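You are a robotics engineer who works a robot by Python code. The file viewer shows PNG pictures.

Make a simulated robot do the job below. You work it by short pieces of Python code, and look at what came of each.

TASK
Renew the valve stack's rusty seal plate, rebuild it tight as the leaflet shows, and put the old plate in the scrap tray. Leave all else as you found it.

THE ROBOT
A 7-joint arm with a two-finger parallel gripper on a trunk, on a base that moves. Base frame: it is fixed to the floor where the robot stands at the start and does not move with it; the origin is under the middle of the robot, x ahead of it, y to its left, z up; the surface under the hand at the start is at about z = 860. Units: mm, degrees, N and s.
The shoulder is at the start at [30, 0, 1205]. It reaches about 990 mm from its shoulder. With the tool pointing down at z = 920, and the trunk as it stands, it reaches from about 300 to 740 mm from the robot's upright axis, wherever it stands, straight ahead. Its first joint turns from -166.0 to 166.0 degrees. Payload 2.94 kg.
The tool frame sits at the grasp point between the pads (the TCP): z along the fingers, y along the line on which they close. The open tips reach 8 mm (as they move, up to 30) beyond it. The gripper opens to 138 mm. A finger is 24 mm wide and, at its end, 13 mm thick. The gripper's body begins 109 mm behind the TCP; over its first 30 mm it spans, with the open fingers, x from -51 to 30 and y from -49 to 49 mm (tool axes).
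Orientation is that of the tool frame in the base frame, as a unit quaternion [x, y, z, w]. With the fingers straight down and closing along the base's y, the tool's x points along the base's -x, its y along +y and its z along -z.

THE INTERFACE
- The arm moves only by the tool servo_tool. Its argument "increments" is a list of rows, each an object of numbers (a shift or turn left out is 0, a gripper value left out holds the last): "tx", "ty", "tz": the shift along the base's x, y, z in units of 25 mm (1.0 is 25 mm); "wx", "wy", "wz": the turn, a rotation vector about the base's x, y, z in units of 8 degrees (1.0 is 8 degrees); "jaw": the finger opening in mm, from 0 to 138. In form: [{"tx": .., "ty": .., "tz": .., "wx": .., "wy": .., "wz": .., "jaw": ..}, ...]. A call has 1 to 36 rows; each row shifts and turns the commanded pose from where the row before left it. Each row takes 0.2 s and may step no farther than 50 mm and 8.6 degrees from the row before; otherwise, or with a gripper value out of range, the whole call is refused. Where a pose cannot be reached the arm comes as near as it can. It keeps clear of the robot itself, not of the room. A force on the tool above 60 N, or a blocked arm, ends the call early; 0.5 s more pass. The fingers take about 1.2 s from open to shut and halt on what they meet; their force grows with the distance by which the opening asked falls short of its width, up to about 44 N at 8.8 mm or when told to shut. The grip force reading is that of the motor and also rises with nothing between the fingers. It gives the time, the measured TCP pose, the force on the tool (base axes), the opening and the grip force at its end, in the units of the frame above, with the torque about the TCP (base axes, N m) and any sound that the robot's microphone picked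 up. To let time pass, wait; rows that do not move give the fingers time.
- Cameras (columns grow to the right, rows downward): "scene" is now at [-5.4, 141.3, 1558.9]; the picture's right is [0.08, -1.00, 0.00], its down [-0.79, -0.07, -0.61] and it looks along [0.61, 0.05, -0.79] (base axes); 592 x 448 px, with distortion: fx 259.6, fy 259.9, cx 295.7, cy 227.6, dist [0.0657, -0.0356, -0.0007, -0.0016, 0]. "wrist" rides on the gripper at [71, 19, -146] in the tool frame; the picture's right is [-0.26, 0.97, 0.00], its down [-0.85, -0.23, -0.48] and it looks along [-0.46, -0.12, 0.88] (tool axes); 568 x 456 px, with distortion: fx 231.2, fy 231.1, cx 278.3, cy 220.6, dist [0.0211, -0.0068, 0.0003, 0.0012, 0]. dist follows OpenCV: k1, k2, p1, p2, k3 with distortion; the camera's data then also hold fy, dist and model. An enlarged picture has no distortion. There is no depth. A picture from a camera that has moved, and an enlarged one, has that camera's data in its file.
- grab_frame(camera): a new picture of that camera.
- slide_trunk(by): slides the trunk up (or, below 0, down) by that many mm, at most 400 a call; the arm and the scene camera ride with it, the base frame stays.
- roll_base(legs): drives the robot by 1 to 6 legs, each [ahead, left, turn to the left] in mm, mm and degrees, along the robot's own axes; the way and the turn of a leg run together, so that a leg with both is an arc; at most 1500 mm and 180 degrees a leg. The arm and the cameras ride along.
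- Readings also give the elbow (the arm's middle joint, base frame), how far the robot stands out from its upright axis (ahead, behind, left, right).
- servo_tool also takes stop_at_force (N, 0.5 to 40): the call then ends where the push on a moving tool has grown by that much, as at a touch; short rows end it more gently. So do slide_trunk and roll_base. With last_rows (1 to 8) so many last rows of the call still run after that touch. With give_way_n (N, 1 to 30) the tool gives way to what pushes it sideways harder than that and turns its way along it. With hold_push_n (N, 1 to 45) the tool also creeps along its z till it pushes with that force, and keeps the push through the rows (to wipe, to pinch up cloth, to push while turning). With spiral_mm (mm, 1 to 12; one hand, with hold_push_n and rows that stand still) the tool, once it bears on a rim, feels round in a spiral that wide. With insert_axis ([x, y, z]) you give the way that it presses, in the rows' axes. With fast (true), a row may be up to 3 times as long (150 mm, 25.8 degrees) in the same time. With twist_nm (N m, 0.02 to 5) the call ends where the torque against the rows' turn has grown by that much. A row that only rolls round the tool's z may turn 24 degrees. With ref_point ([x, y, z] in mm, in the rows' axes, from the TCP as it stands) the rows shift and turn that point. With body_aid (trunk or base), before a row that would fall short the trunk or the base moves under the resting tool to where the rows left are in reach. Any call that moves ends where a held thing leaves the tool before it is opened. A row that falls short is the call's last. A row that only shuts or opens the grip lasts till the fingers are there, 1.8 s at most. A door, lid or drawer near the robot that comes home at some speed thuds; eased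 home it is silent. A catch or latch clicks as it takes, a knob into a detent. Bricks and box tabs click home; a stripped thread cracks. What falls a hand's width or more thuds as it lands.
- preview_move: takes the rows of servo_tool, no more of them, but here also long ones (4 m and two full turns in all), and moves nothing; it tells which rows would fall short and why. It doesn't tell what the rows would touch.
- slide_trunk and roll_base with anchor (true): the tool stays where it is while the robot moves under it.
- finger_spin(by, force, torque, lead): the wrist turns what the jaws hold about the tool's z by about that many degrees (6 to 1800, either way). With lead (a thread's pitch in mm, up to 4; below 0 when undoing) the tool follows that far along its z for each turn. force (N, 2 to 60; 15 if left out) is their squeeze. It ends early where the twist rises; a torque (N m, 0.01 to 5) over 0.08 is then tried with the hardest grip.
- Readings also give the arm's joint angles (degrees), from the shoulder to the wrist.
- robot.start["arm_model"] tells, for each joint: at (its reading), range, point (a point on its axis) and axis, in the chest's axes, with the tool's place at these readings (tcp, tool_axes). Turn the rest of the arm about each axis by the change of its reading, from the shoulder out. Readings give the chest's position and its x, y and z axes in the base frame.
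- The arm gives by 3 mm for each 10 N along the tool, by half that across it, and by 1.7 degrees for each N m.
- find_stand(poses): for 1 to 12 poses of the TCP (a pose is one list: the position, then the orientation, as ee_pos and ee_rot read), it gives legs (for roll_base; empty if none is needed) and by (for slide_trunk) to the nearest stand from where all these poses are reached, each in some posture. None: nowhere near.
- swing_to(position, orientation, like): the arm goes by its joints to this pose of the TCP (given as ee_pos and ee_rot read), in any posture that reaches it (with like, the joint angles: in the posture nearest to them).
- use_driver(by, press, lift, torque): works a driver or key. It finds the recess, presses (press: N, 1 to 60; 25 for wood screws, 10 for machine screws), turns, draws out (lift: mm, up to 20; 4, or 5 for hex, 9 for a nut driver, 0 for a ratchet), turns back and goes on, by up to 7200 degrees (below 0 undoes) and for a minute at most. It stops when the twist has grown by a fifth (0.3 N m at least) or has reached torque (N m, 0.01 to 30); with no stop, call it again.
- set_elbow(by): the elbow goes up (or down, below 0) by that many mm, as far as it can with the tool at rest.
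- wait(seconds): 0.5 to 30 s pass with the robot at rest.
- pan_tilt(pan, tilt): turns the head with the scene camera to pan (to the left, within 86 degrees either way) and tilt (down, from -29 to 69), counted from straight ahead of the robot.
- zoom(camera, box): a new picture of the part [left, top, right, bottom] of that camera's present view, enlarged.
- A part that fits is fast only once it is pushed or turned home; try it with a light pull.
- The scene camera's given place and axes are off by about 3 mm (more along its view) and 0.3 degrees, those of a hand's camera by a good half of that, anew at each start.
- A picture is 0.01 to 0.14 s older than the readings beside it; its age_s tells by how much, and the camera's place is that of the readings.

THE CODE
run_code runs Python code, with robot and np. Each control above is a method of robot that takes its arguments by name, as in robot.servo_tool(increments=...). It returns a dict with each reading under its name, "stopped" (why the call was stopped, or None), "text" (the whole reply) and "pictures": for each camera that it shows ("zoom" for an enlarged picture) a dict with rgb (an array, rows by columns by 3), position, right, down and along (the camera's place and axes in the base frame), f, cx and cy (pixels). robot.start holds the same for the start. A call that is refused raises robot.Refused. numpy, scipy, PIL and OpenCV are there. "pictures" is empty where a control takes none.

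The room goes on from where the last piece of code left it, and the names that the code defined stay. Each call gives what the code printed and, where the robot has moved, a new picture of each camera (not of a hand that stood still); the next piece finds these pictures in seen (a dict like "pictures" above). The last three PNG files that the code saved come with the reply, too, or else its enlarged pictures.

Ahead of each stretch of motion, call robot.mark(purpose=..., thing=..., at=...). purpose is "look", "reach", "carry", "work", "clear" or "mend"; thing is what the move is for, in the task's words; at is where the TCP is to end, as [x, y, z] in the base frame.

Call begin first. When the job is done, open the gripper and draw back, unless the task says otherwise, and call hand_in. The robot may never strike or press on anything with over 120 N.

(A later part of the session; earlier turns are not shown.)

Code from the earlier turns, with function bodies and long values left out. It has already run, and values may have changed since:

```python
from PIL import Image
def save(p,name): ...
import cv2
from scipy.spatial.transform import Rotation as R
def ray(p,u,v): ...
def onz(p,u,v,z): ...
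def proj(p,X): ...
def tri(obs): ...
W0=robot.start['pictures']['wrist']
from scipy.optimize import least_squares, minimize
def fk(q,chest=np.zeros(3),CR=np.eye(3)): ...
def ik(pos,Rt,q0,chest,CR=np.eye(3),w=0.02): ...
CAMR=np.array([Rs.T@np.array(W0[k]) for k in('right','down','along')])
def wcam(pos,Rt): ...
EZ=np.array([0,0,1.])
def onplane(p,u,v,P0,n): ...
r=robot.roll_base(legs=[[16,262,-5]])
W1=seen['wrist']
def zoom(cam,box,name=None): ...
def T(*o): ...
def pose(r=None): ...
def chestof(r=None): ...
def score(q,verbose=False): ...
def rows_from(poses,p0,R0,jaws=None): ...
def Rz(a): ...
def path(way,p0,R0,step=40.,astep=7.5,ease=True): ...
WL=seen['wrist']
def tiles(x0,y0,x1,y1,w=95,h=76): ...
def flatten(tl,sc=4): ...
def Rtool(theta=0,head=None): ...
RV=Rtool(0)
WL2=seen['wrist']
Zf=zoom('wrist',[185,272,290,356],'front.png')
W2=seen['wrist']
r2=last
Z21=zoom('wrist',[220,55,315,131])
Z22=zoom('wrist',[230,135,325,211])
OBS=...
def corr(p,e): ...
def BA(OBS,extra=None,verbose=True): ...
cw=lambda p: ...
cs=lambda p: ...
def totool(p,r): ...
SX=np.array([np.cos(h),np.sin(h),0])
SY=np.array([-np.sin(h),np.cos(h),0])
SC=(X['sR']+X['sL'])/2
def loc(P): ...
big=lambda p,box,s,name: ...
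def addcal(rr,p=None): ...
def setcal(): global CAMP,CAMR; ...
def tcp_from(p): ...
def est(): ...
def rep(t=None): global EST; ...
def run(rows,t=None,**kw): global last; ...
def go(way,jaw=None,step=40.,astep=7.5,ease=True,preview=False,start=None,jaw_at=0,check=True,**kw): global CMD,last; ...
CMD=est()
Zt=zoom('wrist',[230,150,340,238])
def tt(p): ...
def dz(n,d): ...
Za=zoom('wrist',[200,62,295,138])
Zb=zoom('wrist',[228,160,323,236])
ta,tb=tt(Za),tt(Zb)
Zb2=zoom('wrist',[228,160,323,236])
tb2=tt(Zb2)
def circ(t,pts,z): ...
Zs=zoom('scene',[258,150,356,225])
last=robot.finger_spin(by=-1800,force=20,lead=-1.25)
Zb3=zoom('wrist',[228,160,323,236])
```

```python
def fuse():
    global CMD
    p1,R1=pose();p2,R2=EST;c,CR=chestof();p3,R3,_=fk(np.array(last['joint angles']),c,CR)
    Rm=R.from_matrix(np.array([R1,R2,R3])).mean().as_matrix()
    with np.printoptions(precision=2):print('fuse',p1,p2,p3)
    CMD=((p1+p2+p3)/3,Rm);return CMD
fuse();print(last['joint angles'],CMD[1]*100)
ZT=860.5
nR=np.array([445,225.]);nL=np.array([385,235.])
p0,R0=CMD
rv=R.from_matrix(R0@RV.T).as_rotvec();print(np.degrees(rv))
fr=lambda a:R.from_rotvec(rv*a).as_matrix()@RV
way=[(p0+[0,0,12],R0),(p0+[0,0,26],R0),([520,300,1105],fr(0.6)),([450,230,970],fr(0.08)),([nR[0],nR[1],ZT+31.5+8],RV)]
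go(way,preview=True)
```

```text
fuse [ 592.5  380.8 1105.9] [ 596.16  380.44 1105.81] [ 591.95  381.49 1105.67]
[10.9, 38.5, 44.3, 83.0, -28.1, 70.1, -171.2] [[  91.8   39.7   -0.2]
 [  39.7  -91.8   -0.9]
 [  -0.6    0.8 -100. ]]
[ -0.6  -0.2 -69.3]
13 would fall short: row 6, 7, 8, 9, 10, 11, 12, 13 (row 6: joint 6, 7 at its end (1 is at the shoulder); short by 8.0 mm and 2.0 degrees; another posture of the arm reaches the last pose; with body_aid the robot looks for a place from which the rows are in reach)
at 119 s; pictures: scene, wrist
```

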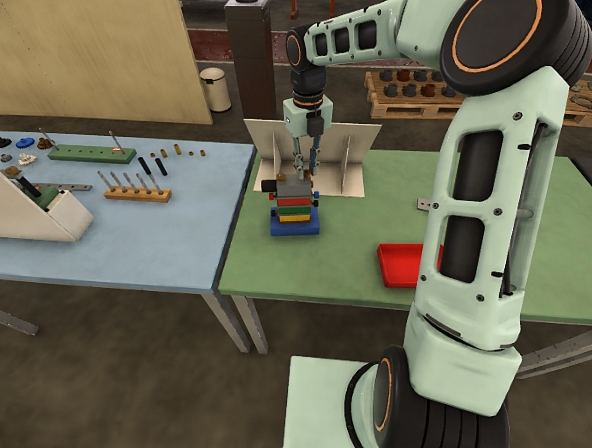

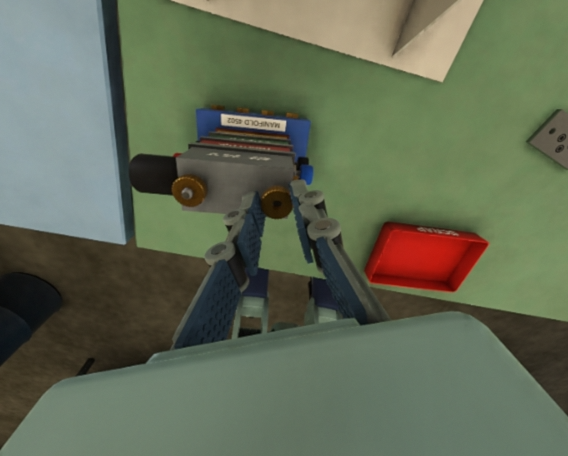

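```python
SAM=[(robot.start['ee_pos'],robot.start['ee_rot'],W0),(r['ee_pos'],r['ee_rot'],W1),([849.0,297.4,1113.0],[0.979,0.051,0.187,-0.056],WL),([829.4,292.1,1161.9],[0.977,0.1,0.178,-0.053],WL2),(r2['ee_pos'],r2['ee_rot'],W2),([594.0,378.4,1096.0],[0.692,0.722,0.002,-0.003],Za),([592.3,380.5,1098.6],[0.725,-0.689,-0.001,0],Zb2),(last['ee_pos'],last['ee_rot'],Zb3)]
def camA(p):
    A=np.array([p['right'],p['down'],p['along']],float).T;U,_,Vt=np.linalg.svd(A);return U@Vt
def fitcal(verbose=True):
    global cT,dW,RC,RW
    A0=CAMR.T
    def f(x):
        res=[]
        for pos,q,p in SAM:
            Rm=R.from_quat(q).as_matrix()
            res.append(np.r_[np.array(p['position'])-(np.array(pos)+Rm@x[:3]+x[3:6]),7*np.degrees(R.from_matrix(camA(p)@(R.from_rotvec(x[9:12]).as_matrix()@Rm@A0@R.from_rotvec(x[6:9]).as_matrix()).T).as_rotvec())])
        return np.r_[np.ravel(res),(x[:3]-[71,19,-146])/0.4,x[9:12]*100]
    s=least_squares(f,np.r_[71,19,-146,np.zeros(9)]);x=s.x
    cT=x[:3];dW=x[3:6];RC=A0@R.from_rotvec(x[6:9]).as_matrix();RW=R.from_rotvec(x[9:12]).as_matrix()
    if verbose:
        with np.printoptions(precision=2):print(cT,dW,np.degrees(x[6:9]),np.degrees(x[9:12]));print(f(x)[:-6].reshape(-1,6)/[1,1,1,7,7,7]);print(RC.T*100)
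fitcal()
```

```text
[  70.94   19.06 -145.98] [ 1.41 -1.41 -1.02] [-0.02 -0.09  0.02] [ 0.01 -0.01  0.07]
[[ 0.69  0.4  -0.56 -0.08 -0.02  0.1 ]
 [-0.29  0.69  1.23  0.11  0.09 -0.11]
 [-0.47 -0.44 -1.3   0.04  0.   -0.04]
 [ 0.85  0.58  1.27  0.   -0.1   0.08]
 [ 0.06 -1.07 -0.83 -0.03 -0.17 -0.  ]
 [-1.28  0.05  0.17 -0.14  0.06  0.08]
 [-0.2  -0.07  0.22 -0.02  0.06 -0.07]
 [ 0.64 -0.15 -0.2   0.12  0.07 -0.03]]
[[-26.3   96.48   0.01]
 [-84.81 -23.12 -47.66]
 [-45.98 -12.55  87.91]]
at 119 s; pictures: none, as the robot has not moved
```

```python
Zc1=zoom('wrist',[150,140,245,216])
Zc2=zoom('wrist',[185,85,325,197])
```

```text
at 119 s; pictures: 098_zoom.png, 099_zoom.png
```

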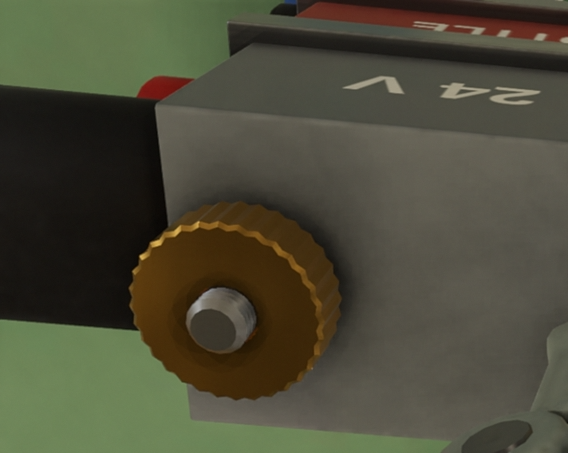

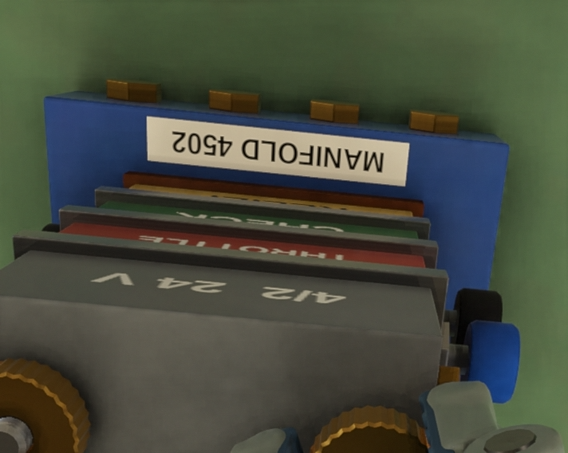

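```python
OBS['sR']+=[('w',Zt,242,272),('w',Zb,284,271),('w',Zb2,290,273)]
OBS['sL']+=[('w',Za,261,239),('w',Zc1,212,330)]
OBS['gNL']+=[('w',Za,53,187),('w',Zc1,190,418)]
OBS['gFL']=[('w',Z21,356,106),('w',Za,456,54),('w',Zc1,156,104)]
OBS['gFR']+=[('w',Zb2,107,182),('w',Zc2,441,336),('w',Zb3,392,53)]
OBS['gNR']+=[('w',Zb2,440,98),('w',Zb3,357,350),('w',Zt,145,319)]
OBS['mFL']+=[('w',Zc2,44,98)];OBS['mFR']=OBS['mFR'][:4]+[('w',Zc2,510,145),('w',Zb,521,81)]
OBS['mNR']=OBS['mNR'][1:]
OBS['lab1']=[('w',Zf,419,124),('w',Zc2,409,143),('w',Z22,452,43)]
OBS['lab2']=[('w',Zf,188,123),('w',Zc2,146,116),('w',Z21,438,149),('w',Za,563,115)]
def corr(p,e):
    q=dict(p);A=camA(p)
    pos=np.array(p['position'])+A@e[:3]
    B=A@R.from_rotvec(np.radians(e[3:6])).as_matrix()
    if len(e)>6: pos=pos-dW;B=R.from_rotvec(np.radians(e[6:9])).as_matrix()@B
    q['position']=pos;q['right'],q['down'],q['along']=B.T;return q
def BA(OBS,extra=None,verbose=True):
    names=list(OBS);X0=np.array([tri([(p,u,v) for _,p,u,v in OBS[n]])[0] for n in names])
    def f(x,det=False):
        E={'s':x[:6],'w':x[6:15]};X=dict(zip(names,x[15:].reshape(-1,3)));res=[];d={}
        for n in names:
            d[n]=[]
            for c,p,u,v in OBS[n]:
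                e=(proj(corr(p,E[c]),X[n])[0]-[u,v]);res+=list(e/1.2);d[n].append(np.round(e,1).tolist())
        res+=list(x[:3]/3)+list(x[3:6]/0.3)+list(x[6:9]/1.5)+list(x[9:12]/0.2)+list(x[12:15]/0.2)
        if extra: res+=extra(X,E)
        return (X,E,d) if det else np.array(res)
    s=least_squares(f,np.r_[np.zeros(15),X0.ravel()],loss='soft_l1',f_scale=2)
    X,E,d=f(s.x,True);sd=np.sqrt(np.diag(np.linalg.inv(s.jac.T@s.jac)))
    if verbose:
        with np.printoptions(precision=2):
            print(E,sd[:15])
            for i,n in enumerate(names):print(n,X[n],sd[15+3*i:18+3*i],d[n])
    return X,E
X,E=BA(OBS)
```

```text
{'s': array([-2.43, -4.89, -4.95, -0.3 , -0.42,  0.46]), 'w': array([ 2.04, -1.07, -1.51,  0.11, -0.02, -0.12,  0.16,  0.34, -0.4 ])} [1.15 1.94 0.96 0.13 0.08 0.06 0.16 0.54 0.74 0.07 0.07 0.12 0.07 0.07
 0.14]
sR [ 591.19  380.65 1082.97] [0.24 0.26 1.03] [[-0.3, 1.1], [0.2, -0.5], [-1.0, 0.6], [-4.2, 0.4], [3.9, 0.5], [-0.6, -0.6], [-0.1, 0.8]]
sL [ 588.23  452.69 1083.17] [0.25 0.22 1.09] [[0.5, 0.6], [0.7, -1.0], [0.8, 1.0], [-3.6, -0.8], [0.9, -0.6], [2.8, -0.1]]
gNR [ 568.39  367.99 1064.09] [0.34 0.28 1.03] [[-3.2, -0.4], [1.0, -0.1], [-2.1, 0.3], [-1.0, -1.2], [-7.1, 0.5], [-0.3, -0.1], [-9.6, 1.9]]
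gNL [ 564.33  463.3  1064.94] [0.3  0.24 1.1 ] [[0.6, -1.5], [-0.8, -1.5], [-0.3, -0.3], [-2.6, -0.9], [2.3, -1.1], [3.5, 1.7]]
gFR [ 615.28  370.11 1063.51] [0.28 0.3  1.1 ] [[-0.4, 2.5], [-3.4, -2.5], [-1.6, 1.4], [1.1, 2.0], [2.4, -0.7]]
mNR [545.09 335.48 898.38] [0.69 0.67 1.3 ] [[0.2, 0.7], [0.1, 0.3], [0.2, 0.3]]
mNL [538.16 494.5  899.68] [0.51 0.46 1.3 ] [[-0.1, -0.6], [1.1, -0.2], [-0.7, -0.4], [-0.2, -0.5]]
mFR [639.53 339.67 899.41] [0.51 0.51 1.25] [[0.9, 0.3], [1.2, 0.5], [-1.0, 0.6], [1.3, -0.4], [1.0, 0.9], [0.7, -2.6]]
mFL [632.45 499.24 900.1 ] [0.61 0.57 1.53] [[-0.6, -0.4], [0.0, -0.3], [0.3, 0.4]]
bNR [545.95 335.72 860.3 ] [0.78 0.78 1.42] [[1.6, 0.6], [-1.5, 0.1], [-1.7, 1.8], [1.0, -0.5]]
bNL [538.41 495.3  861.57] [0.99 0.84 1.72] [[0.2, -0.3], [-0.2, 0.0], [-0.1, -0.2]]
h1 [672.   -40.32 868.18] [1.71 0.9  2.19] [[0.2, 0.4], [0.7, -0.3], [0.9, -0.1]]
h2 [ 650.01 -108.9   867.14] [1.58 1.04 2.1 ] [[-0.4, 0.7], [0.3, -0.4], [-0.1, 0.4]]
c1 [701.9  -33.67 868.22] [1.84 0.92 2.28] [[-0.3, 0.6], [0.2, -0.6], [0.0, 0.2]]
c2 [ 669.59 -131.95  867.38] [1.71 1.15 2.21] [[-0.8, 1.1], [0.0, -0.7], [-0.6, 0.8]]
c3 [ 619.91 -114.98  867.54] [1.45 1.01 2.01] [[-0.5, 0.9], [0.1, -0.8], [-0.2, 0.4]]
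c4 [652.3  -16.59 868.22] [1.57 0.82 2.08] [[0.0, 0.2], [0.1, -0.2], [0.1, -0.0]]
TR [ 756.05  152.45 1125.15] [0.83 0.65 1.17] [[0.4, 0.0], [0.2, -0.3], [-0.3, 0.1]]
TL [ 794.93  571.1  1126.24] [1.21 0.94 1.48] [[-0.3, -0.4], [-0.4, -0.5], [1.2, 0.2]]
gFL [ 611.79  465.27 1065.14] [0.28 0.25 1.23] [[-2.9, -0.3], [3.6, -0.4], [0.7, 0.9]]
lab1 [635.97 374.42 902.65] [0.54 0.52 1.59] [[-0.9, -0.1], [1.8, -0.1], [-0.5, -0.5]]
lab2 [631.75 463.65 902.88] [0.52 0.44 1.82] [[2.0, 1.6], [2.5, 1.1], [-1.3, -0.2], [3.4, -2.6]]
at 119 s; pictures: none, as the robot has not moved
```

```python
CT=np.array([71.5,20.0,-146.0])
def tt(p):
    q=dict(p);q['position']=CT.copy();q['right'],q['down'],q['along']=RC.T;return q
def tcp_from(p):
    Rm=camA(p)@RC.T;return np.array(p['position'])-dW-Rm@cT,Rm
def atpose(p,P=None):
    pp,Rm=P if P is not None else CMD
    q=dict(p);q['position']=pp+Rm@CT;q['right'],q['down'],q['along']=(Rm@RC).T;return q
EST=est();fuse()
HEAD=2.5;RV=Rtool(0);ZT=861.0
p0,R0=CMD
way=[(p0+[0,0,12],R0),(p0+[0,0,26],R0),([520,300,1105],Rz(-69-50)@RV),([450,230,970],Rz(-69-100)@RV),([nR[0],nR[1],ZT+31.5+8],Rz(-180)@RV)]
robot.mark(purpose='carry',thing='right thumb nut',at=[nR[0],nR[1],ZT+31.5])
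go(way)
def touch(maxd,step=1.5,force=3,back=0.0,first=0,dirn=(0,0,-1),**kw):
    global CMD
    d=np.array(dirn,float)
    steps=([first] if first else [])+[step]*int(np.ceil((maxd-first)/step))
    rows=[dict(zip(('tx','ty','tz'),(d*s/25).tolist())) for s in steps]
    if back: rows+=[dict(zip(('tx','ty','tz'),(-d*back/25).tolist()))];kw['last_rows']=1
    run(rows,stop_at_force=force,**kw)
    hit=bool(last['stopped']) or 'a touch' in last['text']
    if hit: fuse()
    else: CMD=(CMD[0]+d*(sum(steps)-back),CMD[1])
    return hit
print(touch(12,step=1.2,force=2,first=4))
```

```text
fuse [ 592.5  380.8 1105.9] [ 593.01  380.92 1105.74] [ 591.95  381.49 1105.67]
t=123.5 pos [444.76 226.06 902.05] F [-0.5  0.3  0.4] M [-0.02 -0.01  0.01] w 25.8 g 43.5 stop None err [-0.24  1.06  1.55] rerr [-0.02 -0.11 -0.04]
t=125.4 pos [445.18 225.39 891.67] F [0.2 0.1 0.2] M [ 0.   -0.02  0.03] w 25.8 g 43.9 stop stopped in row 7: the force on the tool changed by as much as was asked; the commanded pose now lies on the row's line, as far along as the tool got | stopped in row 7: the force on the tool changed by as much as was asked; the commanded pose now lies on the row's line, as far along as the tool got
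fuse [444.5 224.5 892.9] [445.18 225.39 891.67] [444.07 225.56 891.32]
True
at 125 s; pictures: scene, wrist
```

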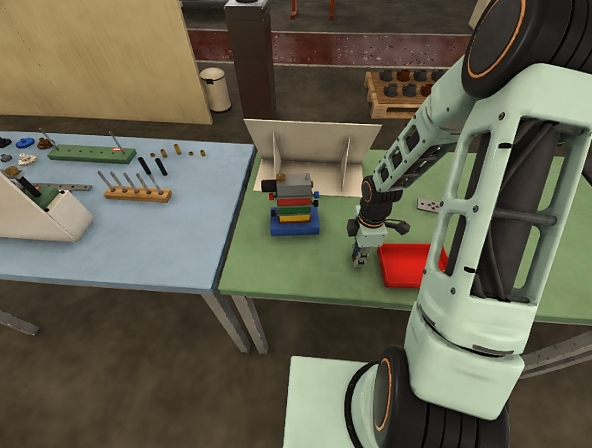

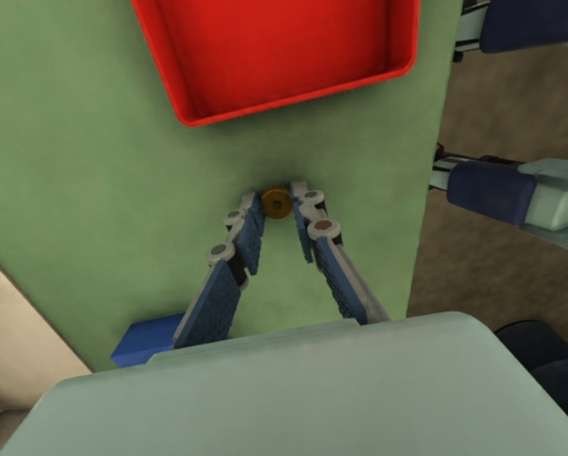

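```python
def touch(maxd,step=1.5,force=3,back=0.0,first=0,dirn=(0,0,-1),**kw):
    global CMD
    d=np.array(dirn,float)
    steps=([first] if first else [])+[step]*int(np.ceil((maxd-first)/step))
    rows=[dict(zip(('tx','ty','tz'),(d*s/25).tolist())) for s in steps]
    if back: rows+=[dict(zip(('tx','ty','tz'),(-d*back/25).tolist()))];kw['last_rows']=1
    run(rows,stop_at_force=force,**kw)
    hit=bool(last['stopped']) or 'a touch' in last['text']
    if hit:
        c,CR=chestof();m=(pose()[0]+EST[0]+fk(np.array(last['joint angles']),c,CR)[0])/3
        CMD=(CMD[0]+d*((m-CMD[0])@d),CMD[1])
    else: CMD=(CMD[0]+d*(sum(steps)-back),CMD[1])
    return hit
def jaw(w,n=1):
    return run([dict(jaw=float(w))]+[dict()]*(n-1))
CMD=(np.array([nR[0],nR[1],892.0]),Rz(-180)@RV)
nRz=892.0
sR=np.array([591.6,380.4,1083]);sL=np.array([588.5,452.4,1083])
robot.mark(purpose='clear',thing='right thumb nut',at=[nR[0],nR[1],930])
jaw(38)
robot.mark(purpose='reach',thing='left thumb nut',at=[sL[0],sL[1],1096])
Rn=Rz(-270)@RV
way=[([nR[0],nR[1],925],Rz(-180)@RV),([470,290,1080],Rz(-215)@RV),([560,425,1140],Rz(-262)@RV),([sL[0],sL[1],1118],Rn),([sL[0],sL[1],1107],Rn)]
go(way)
Zd=zoom('wrist',[228,150,323,226])
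```

```text
t=126.0 pos [445.19 225.39 891.67] F [-0.4 -0.4  0.3] M [ 0.    0.02 -0.01] w 37.7 g 0.0 stop None | mean force: [0.11, -0.43, 0.44]
t=129.6 pos [ 587.14  452.49 1105.8 ] F [ 0.2 -0.6  0. ] M [0.02 0.03 0.01] w 37.7 g 0.0 stop None err [-1.36  0.09 -1.2 ] rerr [ 0.11  0.17 -0.05]
at 130 s; pictures: scene, wrist, 112_zoom.png
```

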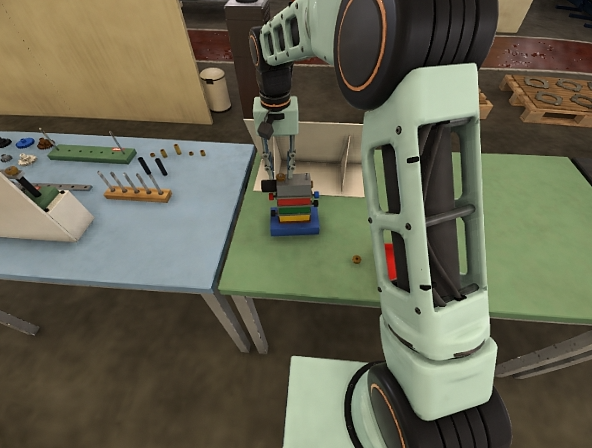

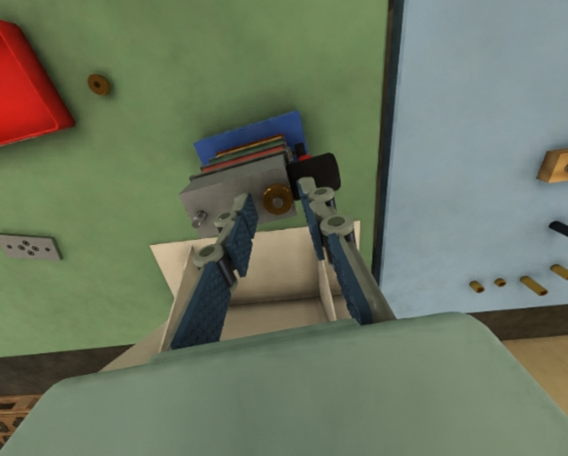

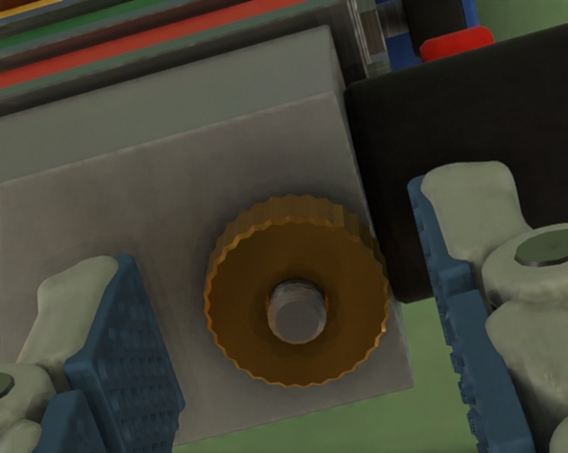

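```python
td=tt(Zd)
with np.printoptions(precision=2):
    for z in (40,42,44):
        a=onz(td,336,92,z);b=onz(td,413,386,z);print(z,a,b,np.linalg.norm(a-b))
    for z in (22,23,24,25):print(z,onz(td,297,319,z),circ(td,[(297,220),(300,386),(205,303),(389,298)],z+5.5))
    print(last['ee_pos'],last['joint angles'])
    print('earlier', onz(tt(Zb),284,271,14),circ(tt(Zb),[(283,163),(290,341),(187,250),(383,245)],19.5),np.linalg.norm(onz(tt(Za),53,187,32)-onz(tt(Za),456,54,32)))
```

```text
40 [21.94 11.42 40.  ] [-24.48  11.4   40.  ] 46.41643150036653
42 [21.4  11.33 42.  ] [-25.51  11.31  42.  ] 46.91553291434896
44 [20.87 11.24 44.  ] [-26.54  11.21  44.  ] 47.414634328331395
22 [-1.37 -0.41 22.  ] (array([-1.82, -0.54]), np.float64(12.469051896109066))
23 [-1.81 -0.53 23.  ] (array([-2.24, -0.65]), np.float64(12.540919630380591))
24 [-2.24 -0.65 24.  ] (array([-2.67, -0.77]), np.float64(12.61278736465211))
25 [-2.67 -0.77 25.  ] (array([-3.09, -0.89]), np.float64(12.684655098923635))
[586.9, 451.5, 1104.6] [-18.5, 34.2, 9.3, 79.2, -5.5, 67.1, 21.2]
earlier [ 0.98 -1.46 14.  ] (array([ 0.73, -1.43]), np.float64(12.782174176999954)) 47.152861206194196
at 130 s; pictures: none, as the robot has not moved
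```

```python
go([([590.6,452.5,1102],Rn),([590.6,452.5,1096.3],Rn)],step=10)
Zd2=zoom('wrist',[228,160,323,236])
robot.mark(purpose='work',thing='left thumb nut',at=[590.6,452.5,1103])
last=robot.finger_spin(by=-1800,force=20,torque=2.0,lead=-1.25)
rep();print(last['joint angles'])
Zd3=zoom('wrist',[228,160,323,236])
```

```text
t=130.2 pos [ 592.26  452.53 1096.54] F [ 0.7  0.7 -0.1] M [-0.01  0.   -0.01] w 37.7 g 0.0 stop None err [1.66 0.03 0.24] rerr [ 0.16  0.05 -0.02]
t=200.9 pos [ 589.35  452.07 1100.77] F [ 0.7 -0.4  0.1] M [ 0.02 -0.01 -0.01] w 38.6 g 0.1 stop None | mean force: [0.18, 0.16, -0.08] | fingers rolled: -1100.0 | strokes: 7
[3.5, 41.9, 45.7, 79.4, -30.2, 71.3, -163.9]
at 201 s; pictures: scene, wrist, 116_zoom.png, 119_zoom.png
```

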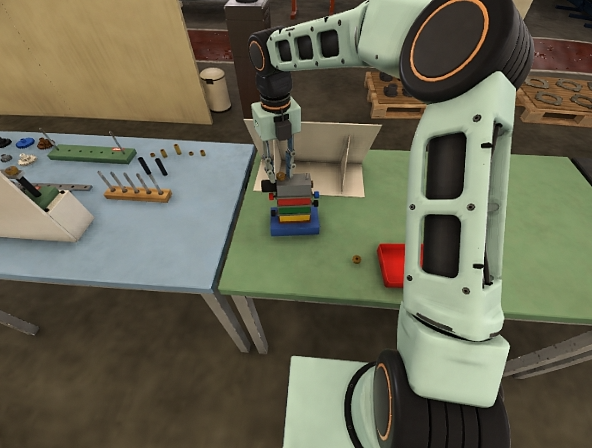

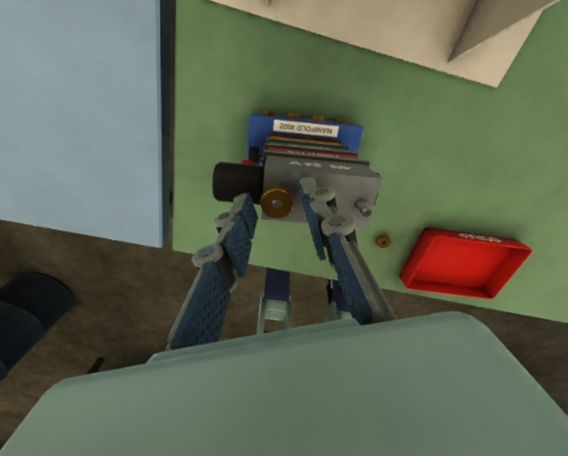

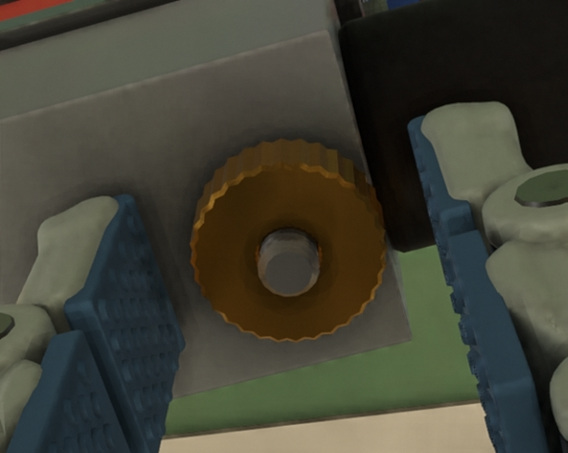

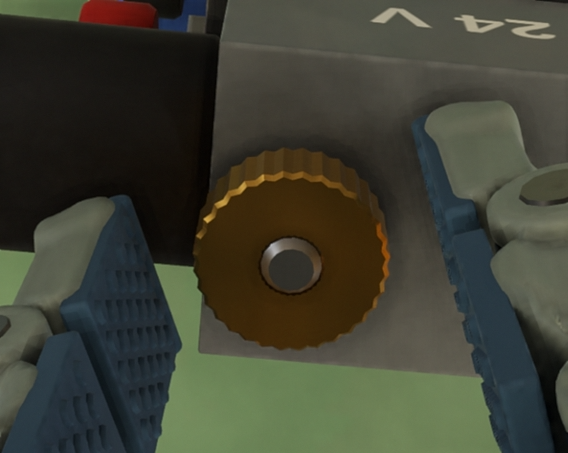

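```python
last=robot.finger_spin(by=-1080,force=20,lead=-1.25)
rep();print(last['joint angles'])
Zd4=zoom('wrist',[228,160,323,236])
```

```text
t=228.8 pos [ 589.97  453.42 1106.89] F [ 0.4 -0.1 -0.8] M [-0.04  0.    0.  ] w 26.0 g 43.7 stop it has come off its thread and is still held | fingers rolled: -360.0 | strokes: 3 | stopped: it has come off its thread and is still held
[3.1, 41.3, 45.2, 78.9, -29.6, 71.8, -164.2]
at 229 s; pictures: scene, wrist, 123_zoom.png
```

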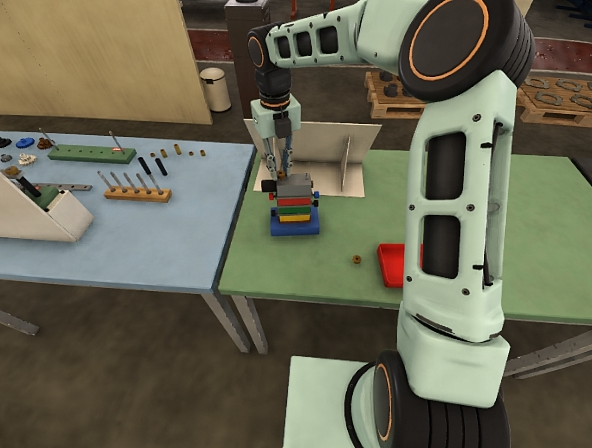

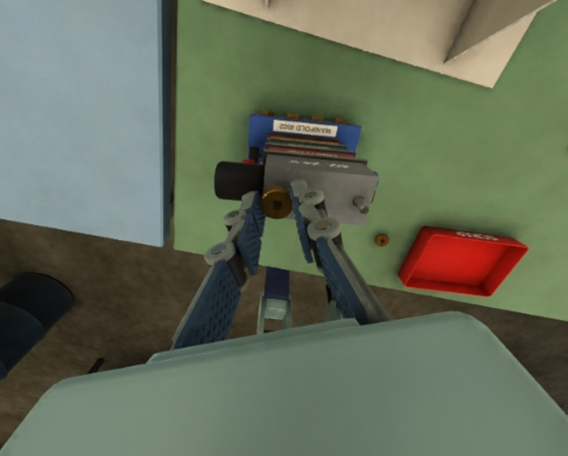

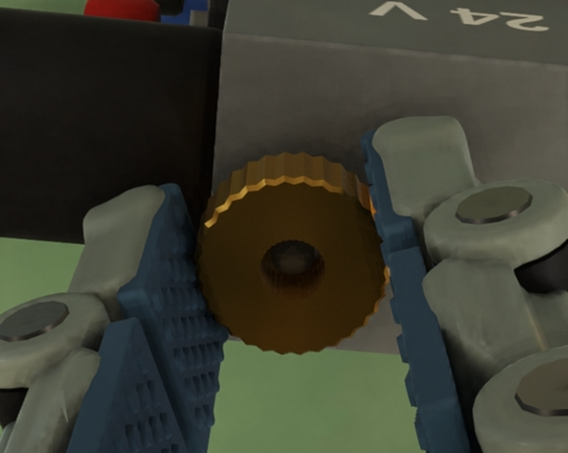

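```python
fuse();p0,R0=CMD
print(np.degrees(R.from_matrix(R0@RV.T).as_rotvec()))
way=[(p0+[0,0,12],R0),(p0+[0,0,26],R0),([490,370,1110],Rz(-66-60)@RV),([395,245,980],Rz(-66-140)@RV),([nL[0],nL[1],nRz+8],Rz(-225)@RV)]
robot.mark(purpose='carry',thing='left thumb nut',at=[nL[0],nL[1],nRz])
go(way)
print(touch(12,step=1.2,force=2,first=4),CMD[0])
```

```text
fuse [ 589.2  452.4 1106.6] [ 589.97  453.42 1106.89] [ 588.3   453.15 1105.85]
[  0.   -0.1 -69. ]
t=234.0 pos [384.62 234.68 900.25] F [-0.2 -0.5 -0.1] M [-0.02 -0.02  0.01] w 26.0 g 43.6 stop None err [-0.38 -0.32  0.25] rerr [-0.24  0.03  0.13]
t=235.7 pos [385.25 235.81 894.46] F [0.6 0.  1.4] M [-0.02  0.02  0.01] w 26.0 g 43.7 stop stopped in row 6: the force on the tool changed by as much as was asked; the commanded pose now lies on the row's line, as far along as the tool got | stopped in row 6: the force on the tool changed by as much as was asked; the commanded pose now lies on the row's line, as far along as the tool got
True [385.  235.  892.5]
at 236 s; pictures: scene, wrist
```

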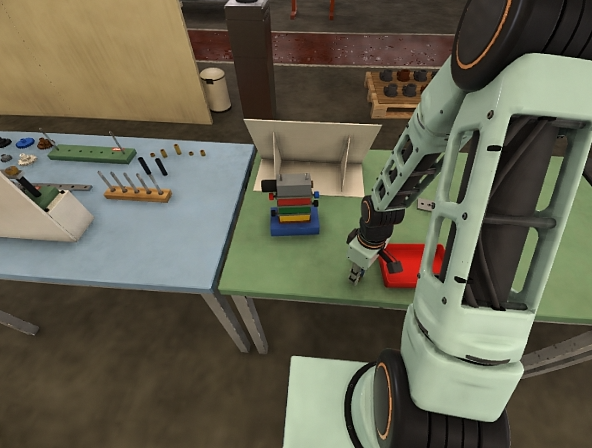

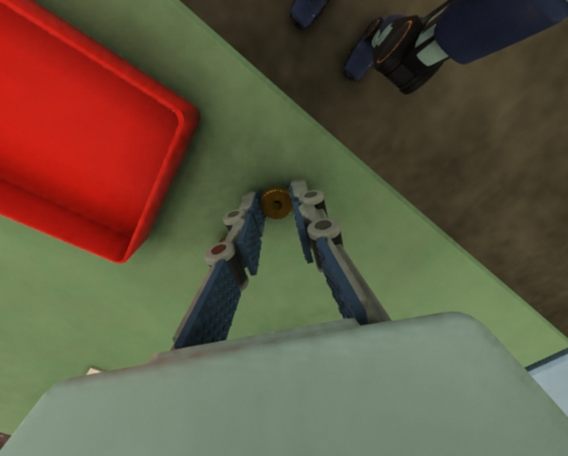

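```python
nLz=892.3;CMD=(np.array([nL[0],nL[1],nLz]),CMD[1])
def setstack(a,b):
    global SC,SX,SY,HEAD,RV
    SC=np.r_[(np.array(a)[:2]+np.array(b)[:2])/2,0];d=np.array(b)[:2]-np.array(a)[:2];d/=np.linalg.norm(d)
    SY=np.r_[d,0];SX=np.array([d[1],-d[0],0]);HEAD=np.degrees(np.arctan2(SX[1],SX[0]));RV=Rtool(0)
def St(x,y,z): return SC+x*SX+y*SY+z*EZ
setstack([592.4,380.6],[589.3,452.5]);print(SC,HEAD)
robot.mark(purpose='clear',thing='left thumb nut',at=[nL[0],nL[1],930])
jaw(38)
robot.mark(purpose='reach',thing='grey valve',at=St(0,10,1059).tolist())
way=[([nL[0],nL[1],925],CMD[1]),([450,290,1085],Rz(-275)@RV),(St(-25,-5,1140),Rz(-345)@RV),(St(0,10,1120),RV),(St(0,10,1100),RV)]
go(way,jaw=66,jaw_at=5)
run([dict(),dict()],CMD)
Ze1=zoom('wrist',[215,95,310,171]);Ze2=zoom('wrist',[235,190,330,266])
```

```text
[590.8 416.6   0. ] 2.4688036063273966
t=236.3 pos [385.09 234.89 893.05] F [-0.4  1.   0.4] M [-0.01 -0.01  0.01] w 37.7 g 0.0 stop None | mean force: [-0.1, 0.01, 0.43]
t=241.2 pos [ 590.86  425.73 1101.22] F [ 0.9  0.1 -0.1] M [0.02 0.   0.02] w 65.5 g 0.0 stop None err [ 0.44 -0.81  1.22] rerr [-0.17 -0.14  0.16]
t=241.6 pos [ 590.67  425.86 1101.38] F [-1.2 -0.6  0.5] M [-0.01  0.03  0.01] w 65.5 g 0.0 stop None err [ 0.25 -0.68  1.38] rerr [-0.15 -0.2   0.22] | mean force: [0.03, 0.02, -0.06]
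at 242 s; pictures: scene, wrist, 138_zoom.png, 139_zoom.png
```

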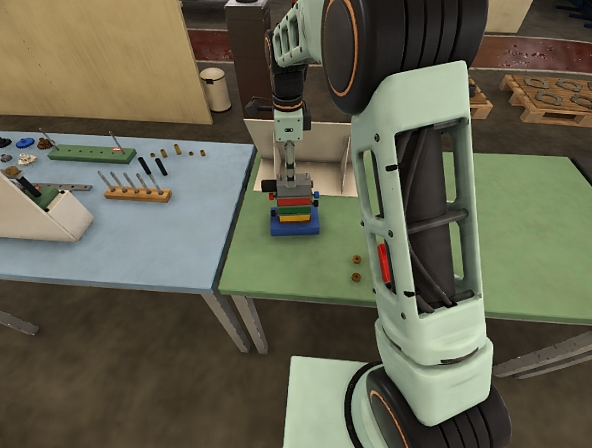

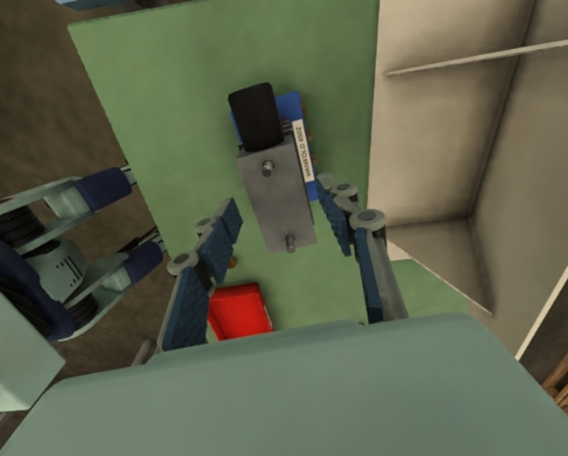

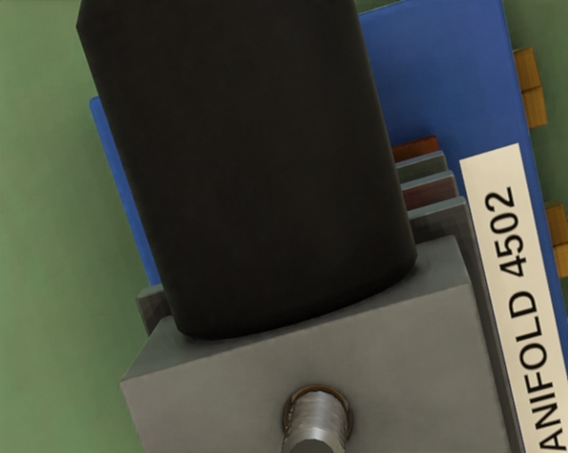

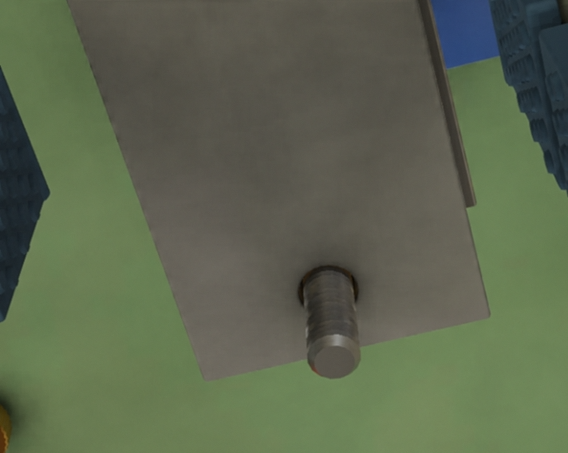

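```python
from scipy.ndimage import map_coordinates, gaussian_filter
def zoomat(P,Pose=None):
    w=atpose(W0,Pose);u,v=proj(w,P)[0]
    u=np.clip(u,48,568-48);v=np.clip(v,39,456-39)
    return atpose(zoom('wrist',[u-47.3,v-38,u+47.3,v+38]),Pose)
def patch(p,P,half=10,sc=20,ax=None):
    a,b=(SX,SY) if ax is None else ax
    g=(np.arange(2*half*sc)+0.5)/sc-half
    A,B=np.meshgrid(g,-g)
    Xw=np.array(P)+A[...,None]*a+B[...,None]*b
    uv=proj(p,Xw.reshape(-1,3)).reshape(A.shape+(2,)).astype(np.float32)
    return cv2.remap(np.asarray(p['rgb']),uv[...,0],uv[...,1],cv2.INTER_CUBIC)
def findcirc(im,rads,half=10,sc=20,search=4.5,sign=0):
    g=gaussian_filter(im.astype(float),(1.5,1.5,0));lum=np.log(g.mean(2)+15)
    gy,gx=np.gradient(lum);th=np.linspace(0,2*np.pi,48,endpoint=False);c0=half*sc-0.5
    def sco(cx,cy,r):
        x=cx[...,None]+r*sc*np.cos(th);y=cy[...,None]+r*sc*np.sin(th)
        d=map_coordinates(gx,[y,x],order=1)*np.cos(th)+map_coordinates(gy,[y,x],order=1)*np.sin(th)
        d=np.abs(d) if sign==0 else np.clip(d*sign,0,None)
        return np.sqrt(d).mean(-1)
    o=np.arange(-search*sc,search*sc+1,2.);CX,CY=np.meshgrid(c0+o,c0+o);best=(-1,)
    for r in rads:
        s=sco(CX,CY,r);i=np.unravel_index(s.argmax(),s.shape)
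        if s[i]>best[0]:best=(s[i],CX[i],CY[i],r)
    return np.array([(best[1]-c0)/sc,-(best[2]-c0)/sc]),best[3],best[0]
def measure(pts,kind,Pose=None,ax=None,name='m.png',show=True,search=4.5):
    out=[];ims=[];cams=[]
    a,b=(SX,SY) if ax is None else ax
    for P,k in zip(pts,kind):
        p=zoomat(P,Pose);im=patch(p,P,ax=ax).copy()
        rads={'s':[2.6,2.8,3.0],'h':[4.6,4.8,5.0,5.2],'n':[3.8,4.0,4.2,4.4]}[k]
        o,rr,sc_=findcirc(im,rads,search=search,sign={'s':0,'h':0,'n':0}[k])
        im=np.clip(im.astype(float)*(150/max(np.percentile(im,90),40)),0,255).astype(np.uint8)
        c=(int(200+o[0]*20),int(200-o[1]*20))
        for t in np.arange(0,360,30):cv2.ellipse(im,c,(int(rr*20),)*2,0,t,t+8,(0,255,0),1)
        for t in range(-9,10):
            cv2.circle(im,(200+20*t,200),1,(255,255,0),-1);cv2.circle(im,(200,200+20*t),1,(255,255,0),-1)
        cv2.drawMarker(im,c,(255,0,0),cv2.MARKER_CROSS,12,1)
        cv2.putText(im,f'{o[0]:.1f},{o[1]:.1f} r{rr}',(5,20),0,0.6,(255,255,255),1)
        out.append(np.array(P)+o[0]*a+o[1]*b);ims.append(im);cams.append(p['position'])
    if show:Image.fromarray(np.hstack(ims)).save(name)
    return np.array(out),cams[0]
def rescale(pts,cam,d=72.):
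    k=d/np.linalg.norm(pts[0]-pts[1]);return cam+(pts-cam)*k
def locs(P):
    P=np.atleast_2d(P);return np.c_[(P-SC)@SX,(P-SC)@SY,P[:,2]]
np.set_printoptions(precision=2,suppress=True)
m,cam=measure([St(0,-36,1082.5),St(0,36,1082.5)],'ss')
print(locs(m),locs(rescale(m,cam)))
```

```text
[[  -0.7  -35.5 1082.5]
 [  -0.8   36.  1082.5]] [[  -0.84  -36.32 1081.36]
 [  -0.95   35.68 1081.36]]
at 242 s; pictures: m.png
```

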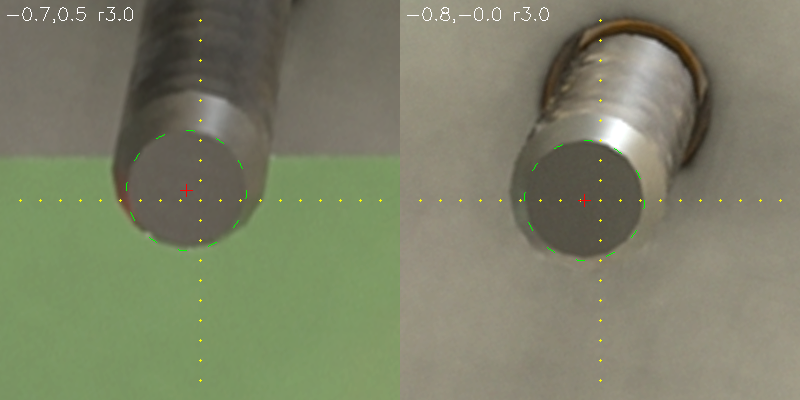

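```python
setstack(St(-0.4,-36.3,0),St(-0.5,35.7,0));print(SC,HEAD)
go([(St(0,10,1059),RV)],step=20)
jaw(30);run([dict(),dict()],CMD)
m,cam=measure([St(0,-36,1082),St(0,36,1082)],'ss')
print(locs(m),locs(rescale(m,cam)))
```

```text
[590.41 416.23   0.  ] 2.5483810267048015
t=242.9 pos [ 591.08  425.77 1059.69] F [-0.1  0.6 -0.1] M [-0.01  0.    0.01] w 65.5 g 0.0 stop None err [ 1.12 -0.45  0.69] rerr [-0.07 -0.14  0.18]
t=243.7 pos [ 591.65  425.88 1059.85] F [ 1.1 -0.3  0.1] M [ 0.05 -0.04  0.01] w 47.6 g 43.9 stop None | mean force: [0.61, 0.0, -0.19]
t=244.2 pos [ 591.56  425.88 1059.85] F [ 1.9 -0.9  0.2] M [ 0.   -0.04 -0.02] w 47.6 g 43.2 stop None err [ 1.59 -0.34  0.85] rerr [-0.06 -0.25  0.18] | mean force: [1.24, 0.2, 0.45]
[[  -0.6  -36.4 1082. ]
 [  -0.8   35.5 1082. ]] [[  -0.63  -36.56 1081.83]
 [  -0.83   35.44 1081.83]]
at 244 s; pictures: scene, wrist, m.png
```

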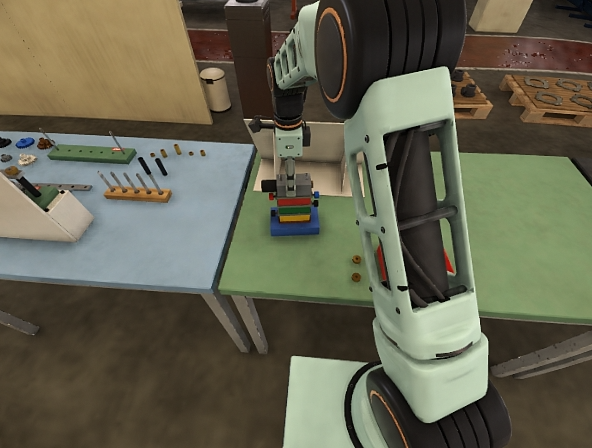

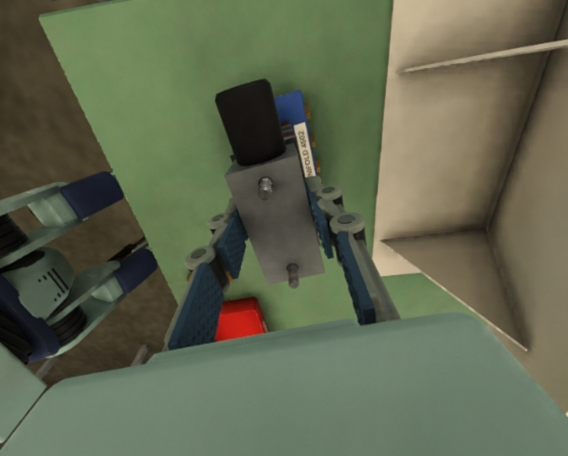

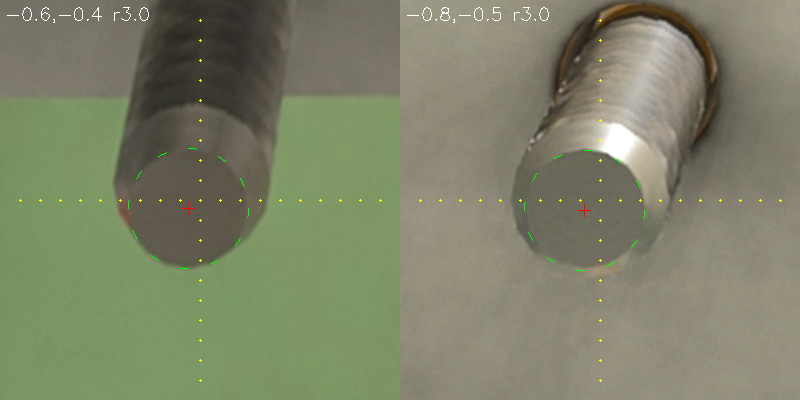

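```python
robot.mark(purpose='carry',thing='grey valve',at=[450,500,897.5])
go([(St(0,10,1132),RV)],step=12)
m,cam=measure([St(0,-36,1137.3),St(0,36,1137.3)],'hh')
print(locs(m),locs(rescale(m,cam)))
```

```text
t=247.0 pos [ 591.25  425.87 1132.84] F [ -0.1   0.  -11.9] M [-0.01 -0.01  0.03] w 47.6 g 44.3 stop None err [ 1.28 -0.35  0.84] rerr [-0.11 -0.14  0.16]
[[  -0.6  -35.3 1137.3]
 [  -0.8   36.1 1137.3]] [[  -0.77  -36.28 1136.12]
 [  -0.97   35.72 1136.12]]
at 247 s; pictures: scene, wrist, m.png
```

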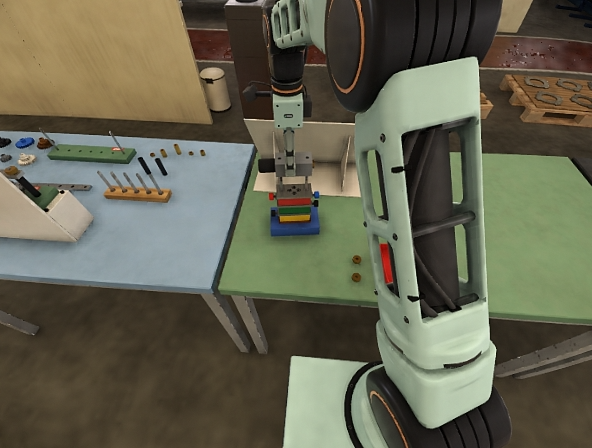

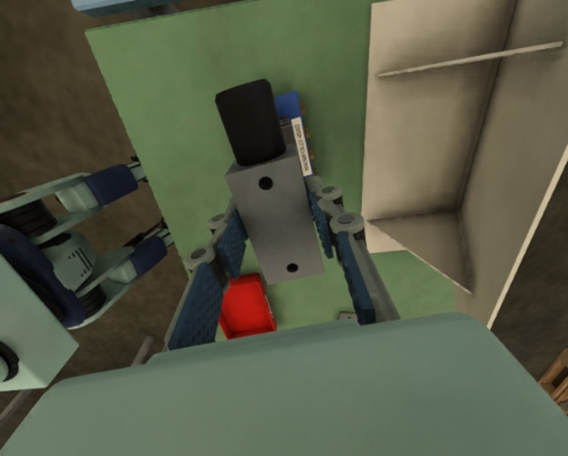

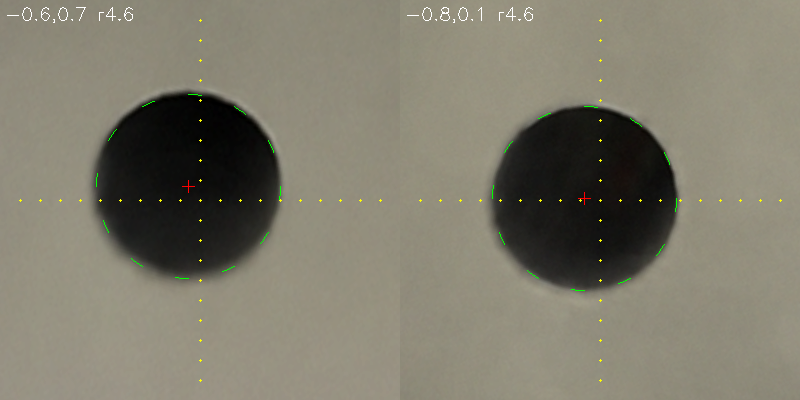

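```python
REC={}
def inhand(m):
    p,Rm=CMD;return (m-p)@Rm
REC['grey']=dict(holes=inhand(rescale(m,cam)),take=St(0,10,1059));print(REC)
go([([510,465,1125],RV),([455,497,1000],RV),([450,500,905],RV)])
print(touch(13,step=1.2,force=4,first=4),CMD[0])
```

```text
{'grey': {'holes': array([[-46.28,  -0.77,  -4.12],
       [ 25.72,  -0.97,  -4.12]]), 'take': array([ 589.97,  426.22, 1059.  ])}}
t=249.6 pos [448.99 500.28 905.09] F [ -0.3  -0.8 -11.1] M [-0.05  0.    0.02] w 47.6 g 43.8 stop None err [-1.01  0.28  0.09] rerr [-0.15 -0.12  0.15]
t=251.4 pos [450.62 499.99 898.55] F [ -0.3  -0.8 -10.5] M [-0.01 -0.02  0.  ] w 47.6 g 43.5 stop stopped in row 6: the force on the tool changed by as much as was asked; the commanded pose now lies on the row's line, as far along as the tool got | stopped in row 6: the force on the tool changed by as much as was asked; the commanded pose now lies on the row's line, as far along as the tool got
True [450.   500.   898.26]
at 251 s; pictures: scene, wrist
```

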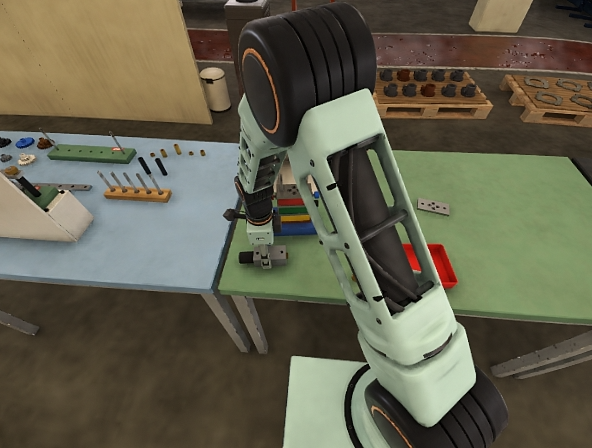

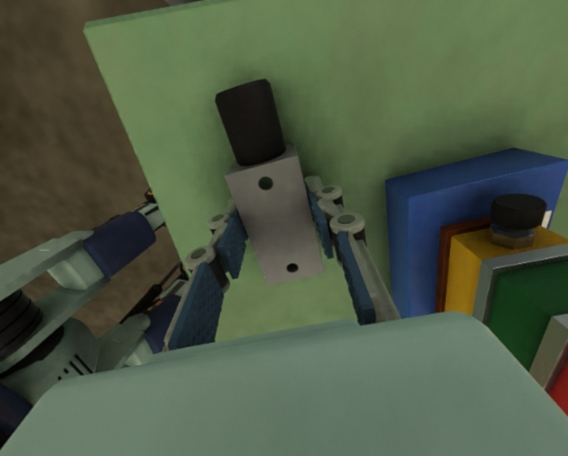

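```python
REC['grey']['put']=CMD[0].copy()
robot.mark(purpose='clear',thing='grey valve',at=[450,500,960])
jaw(72)
robot.mark(purpose='reach',thing='top seal plate',at=St(0,0,1037).tolist())
go([([450,500,950],RV),([475,470,1090],RV),(St(-40,10,1128),RV),(St(0,0,1105),RV),(St(0,0,1060),RV)])
m,cam=measure([St(0,-36,1082),St(0,36,1082)],'ss')
print(locs(m),locs(rescale(m,cam)))
Zp=zoom('wrist',[205,150,355,270],'p.png')
```

```text
t=252.8 pos [450.88 500.14 898.32] F [-0.2  1.1  0.1] M [ 0.    0.   -0.02] w 72.6 g 0.1 stop None | mean force: [-0.13, 0.08, -1.43]
t=255.7 pos [ 590.4   414.85 1061.68] F [ 0.2 -1.  -0.2] M [ 0.   -0.02  0.01] w 72.6 g 0.1 stop None err [-0.02 -1.38  1.68] rerr [-0.04 -0.04  0.16]
[[  -0.3  -35.7 1082. ]
 [  -0.4   36.5 1082. ]] [[  -0.24  -35.4  1082.34]
 [  -0.34   36.6  1082.34]]
at 256 s; pictures: scene, wrist, m.png, p.png
```

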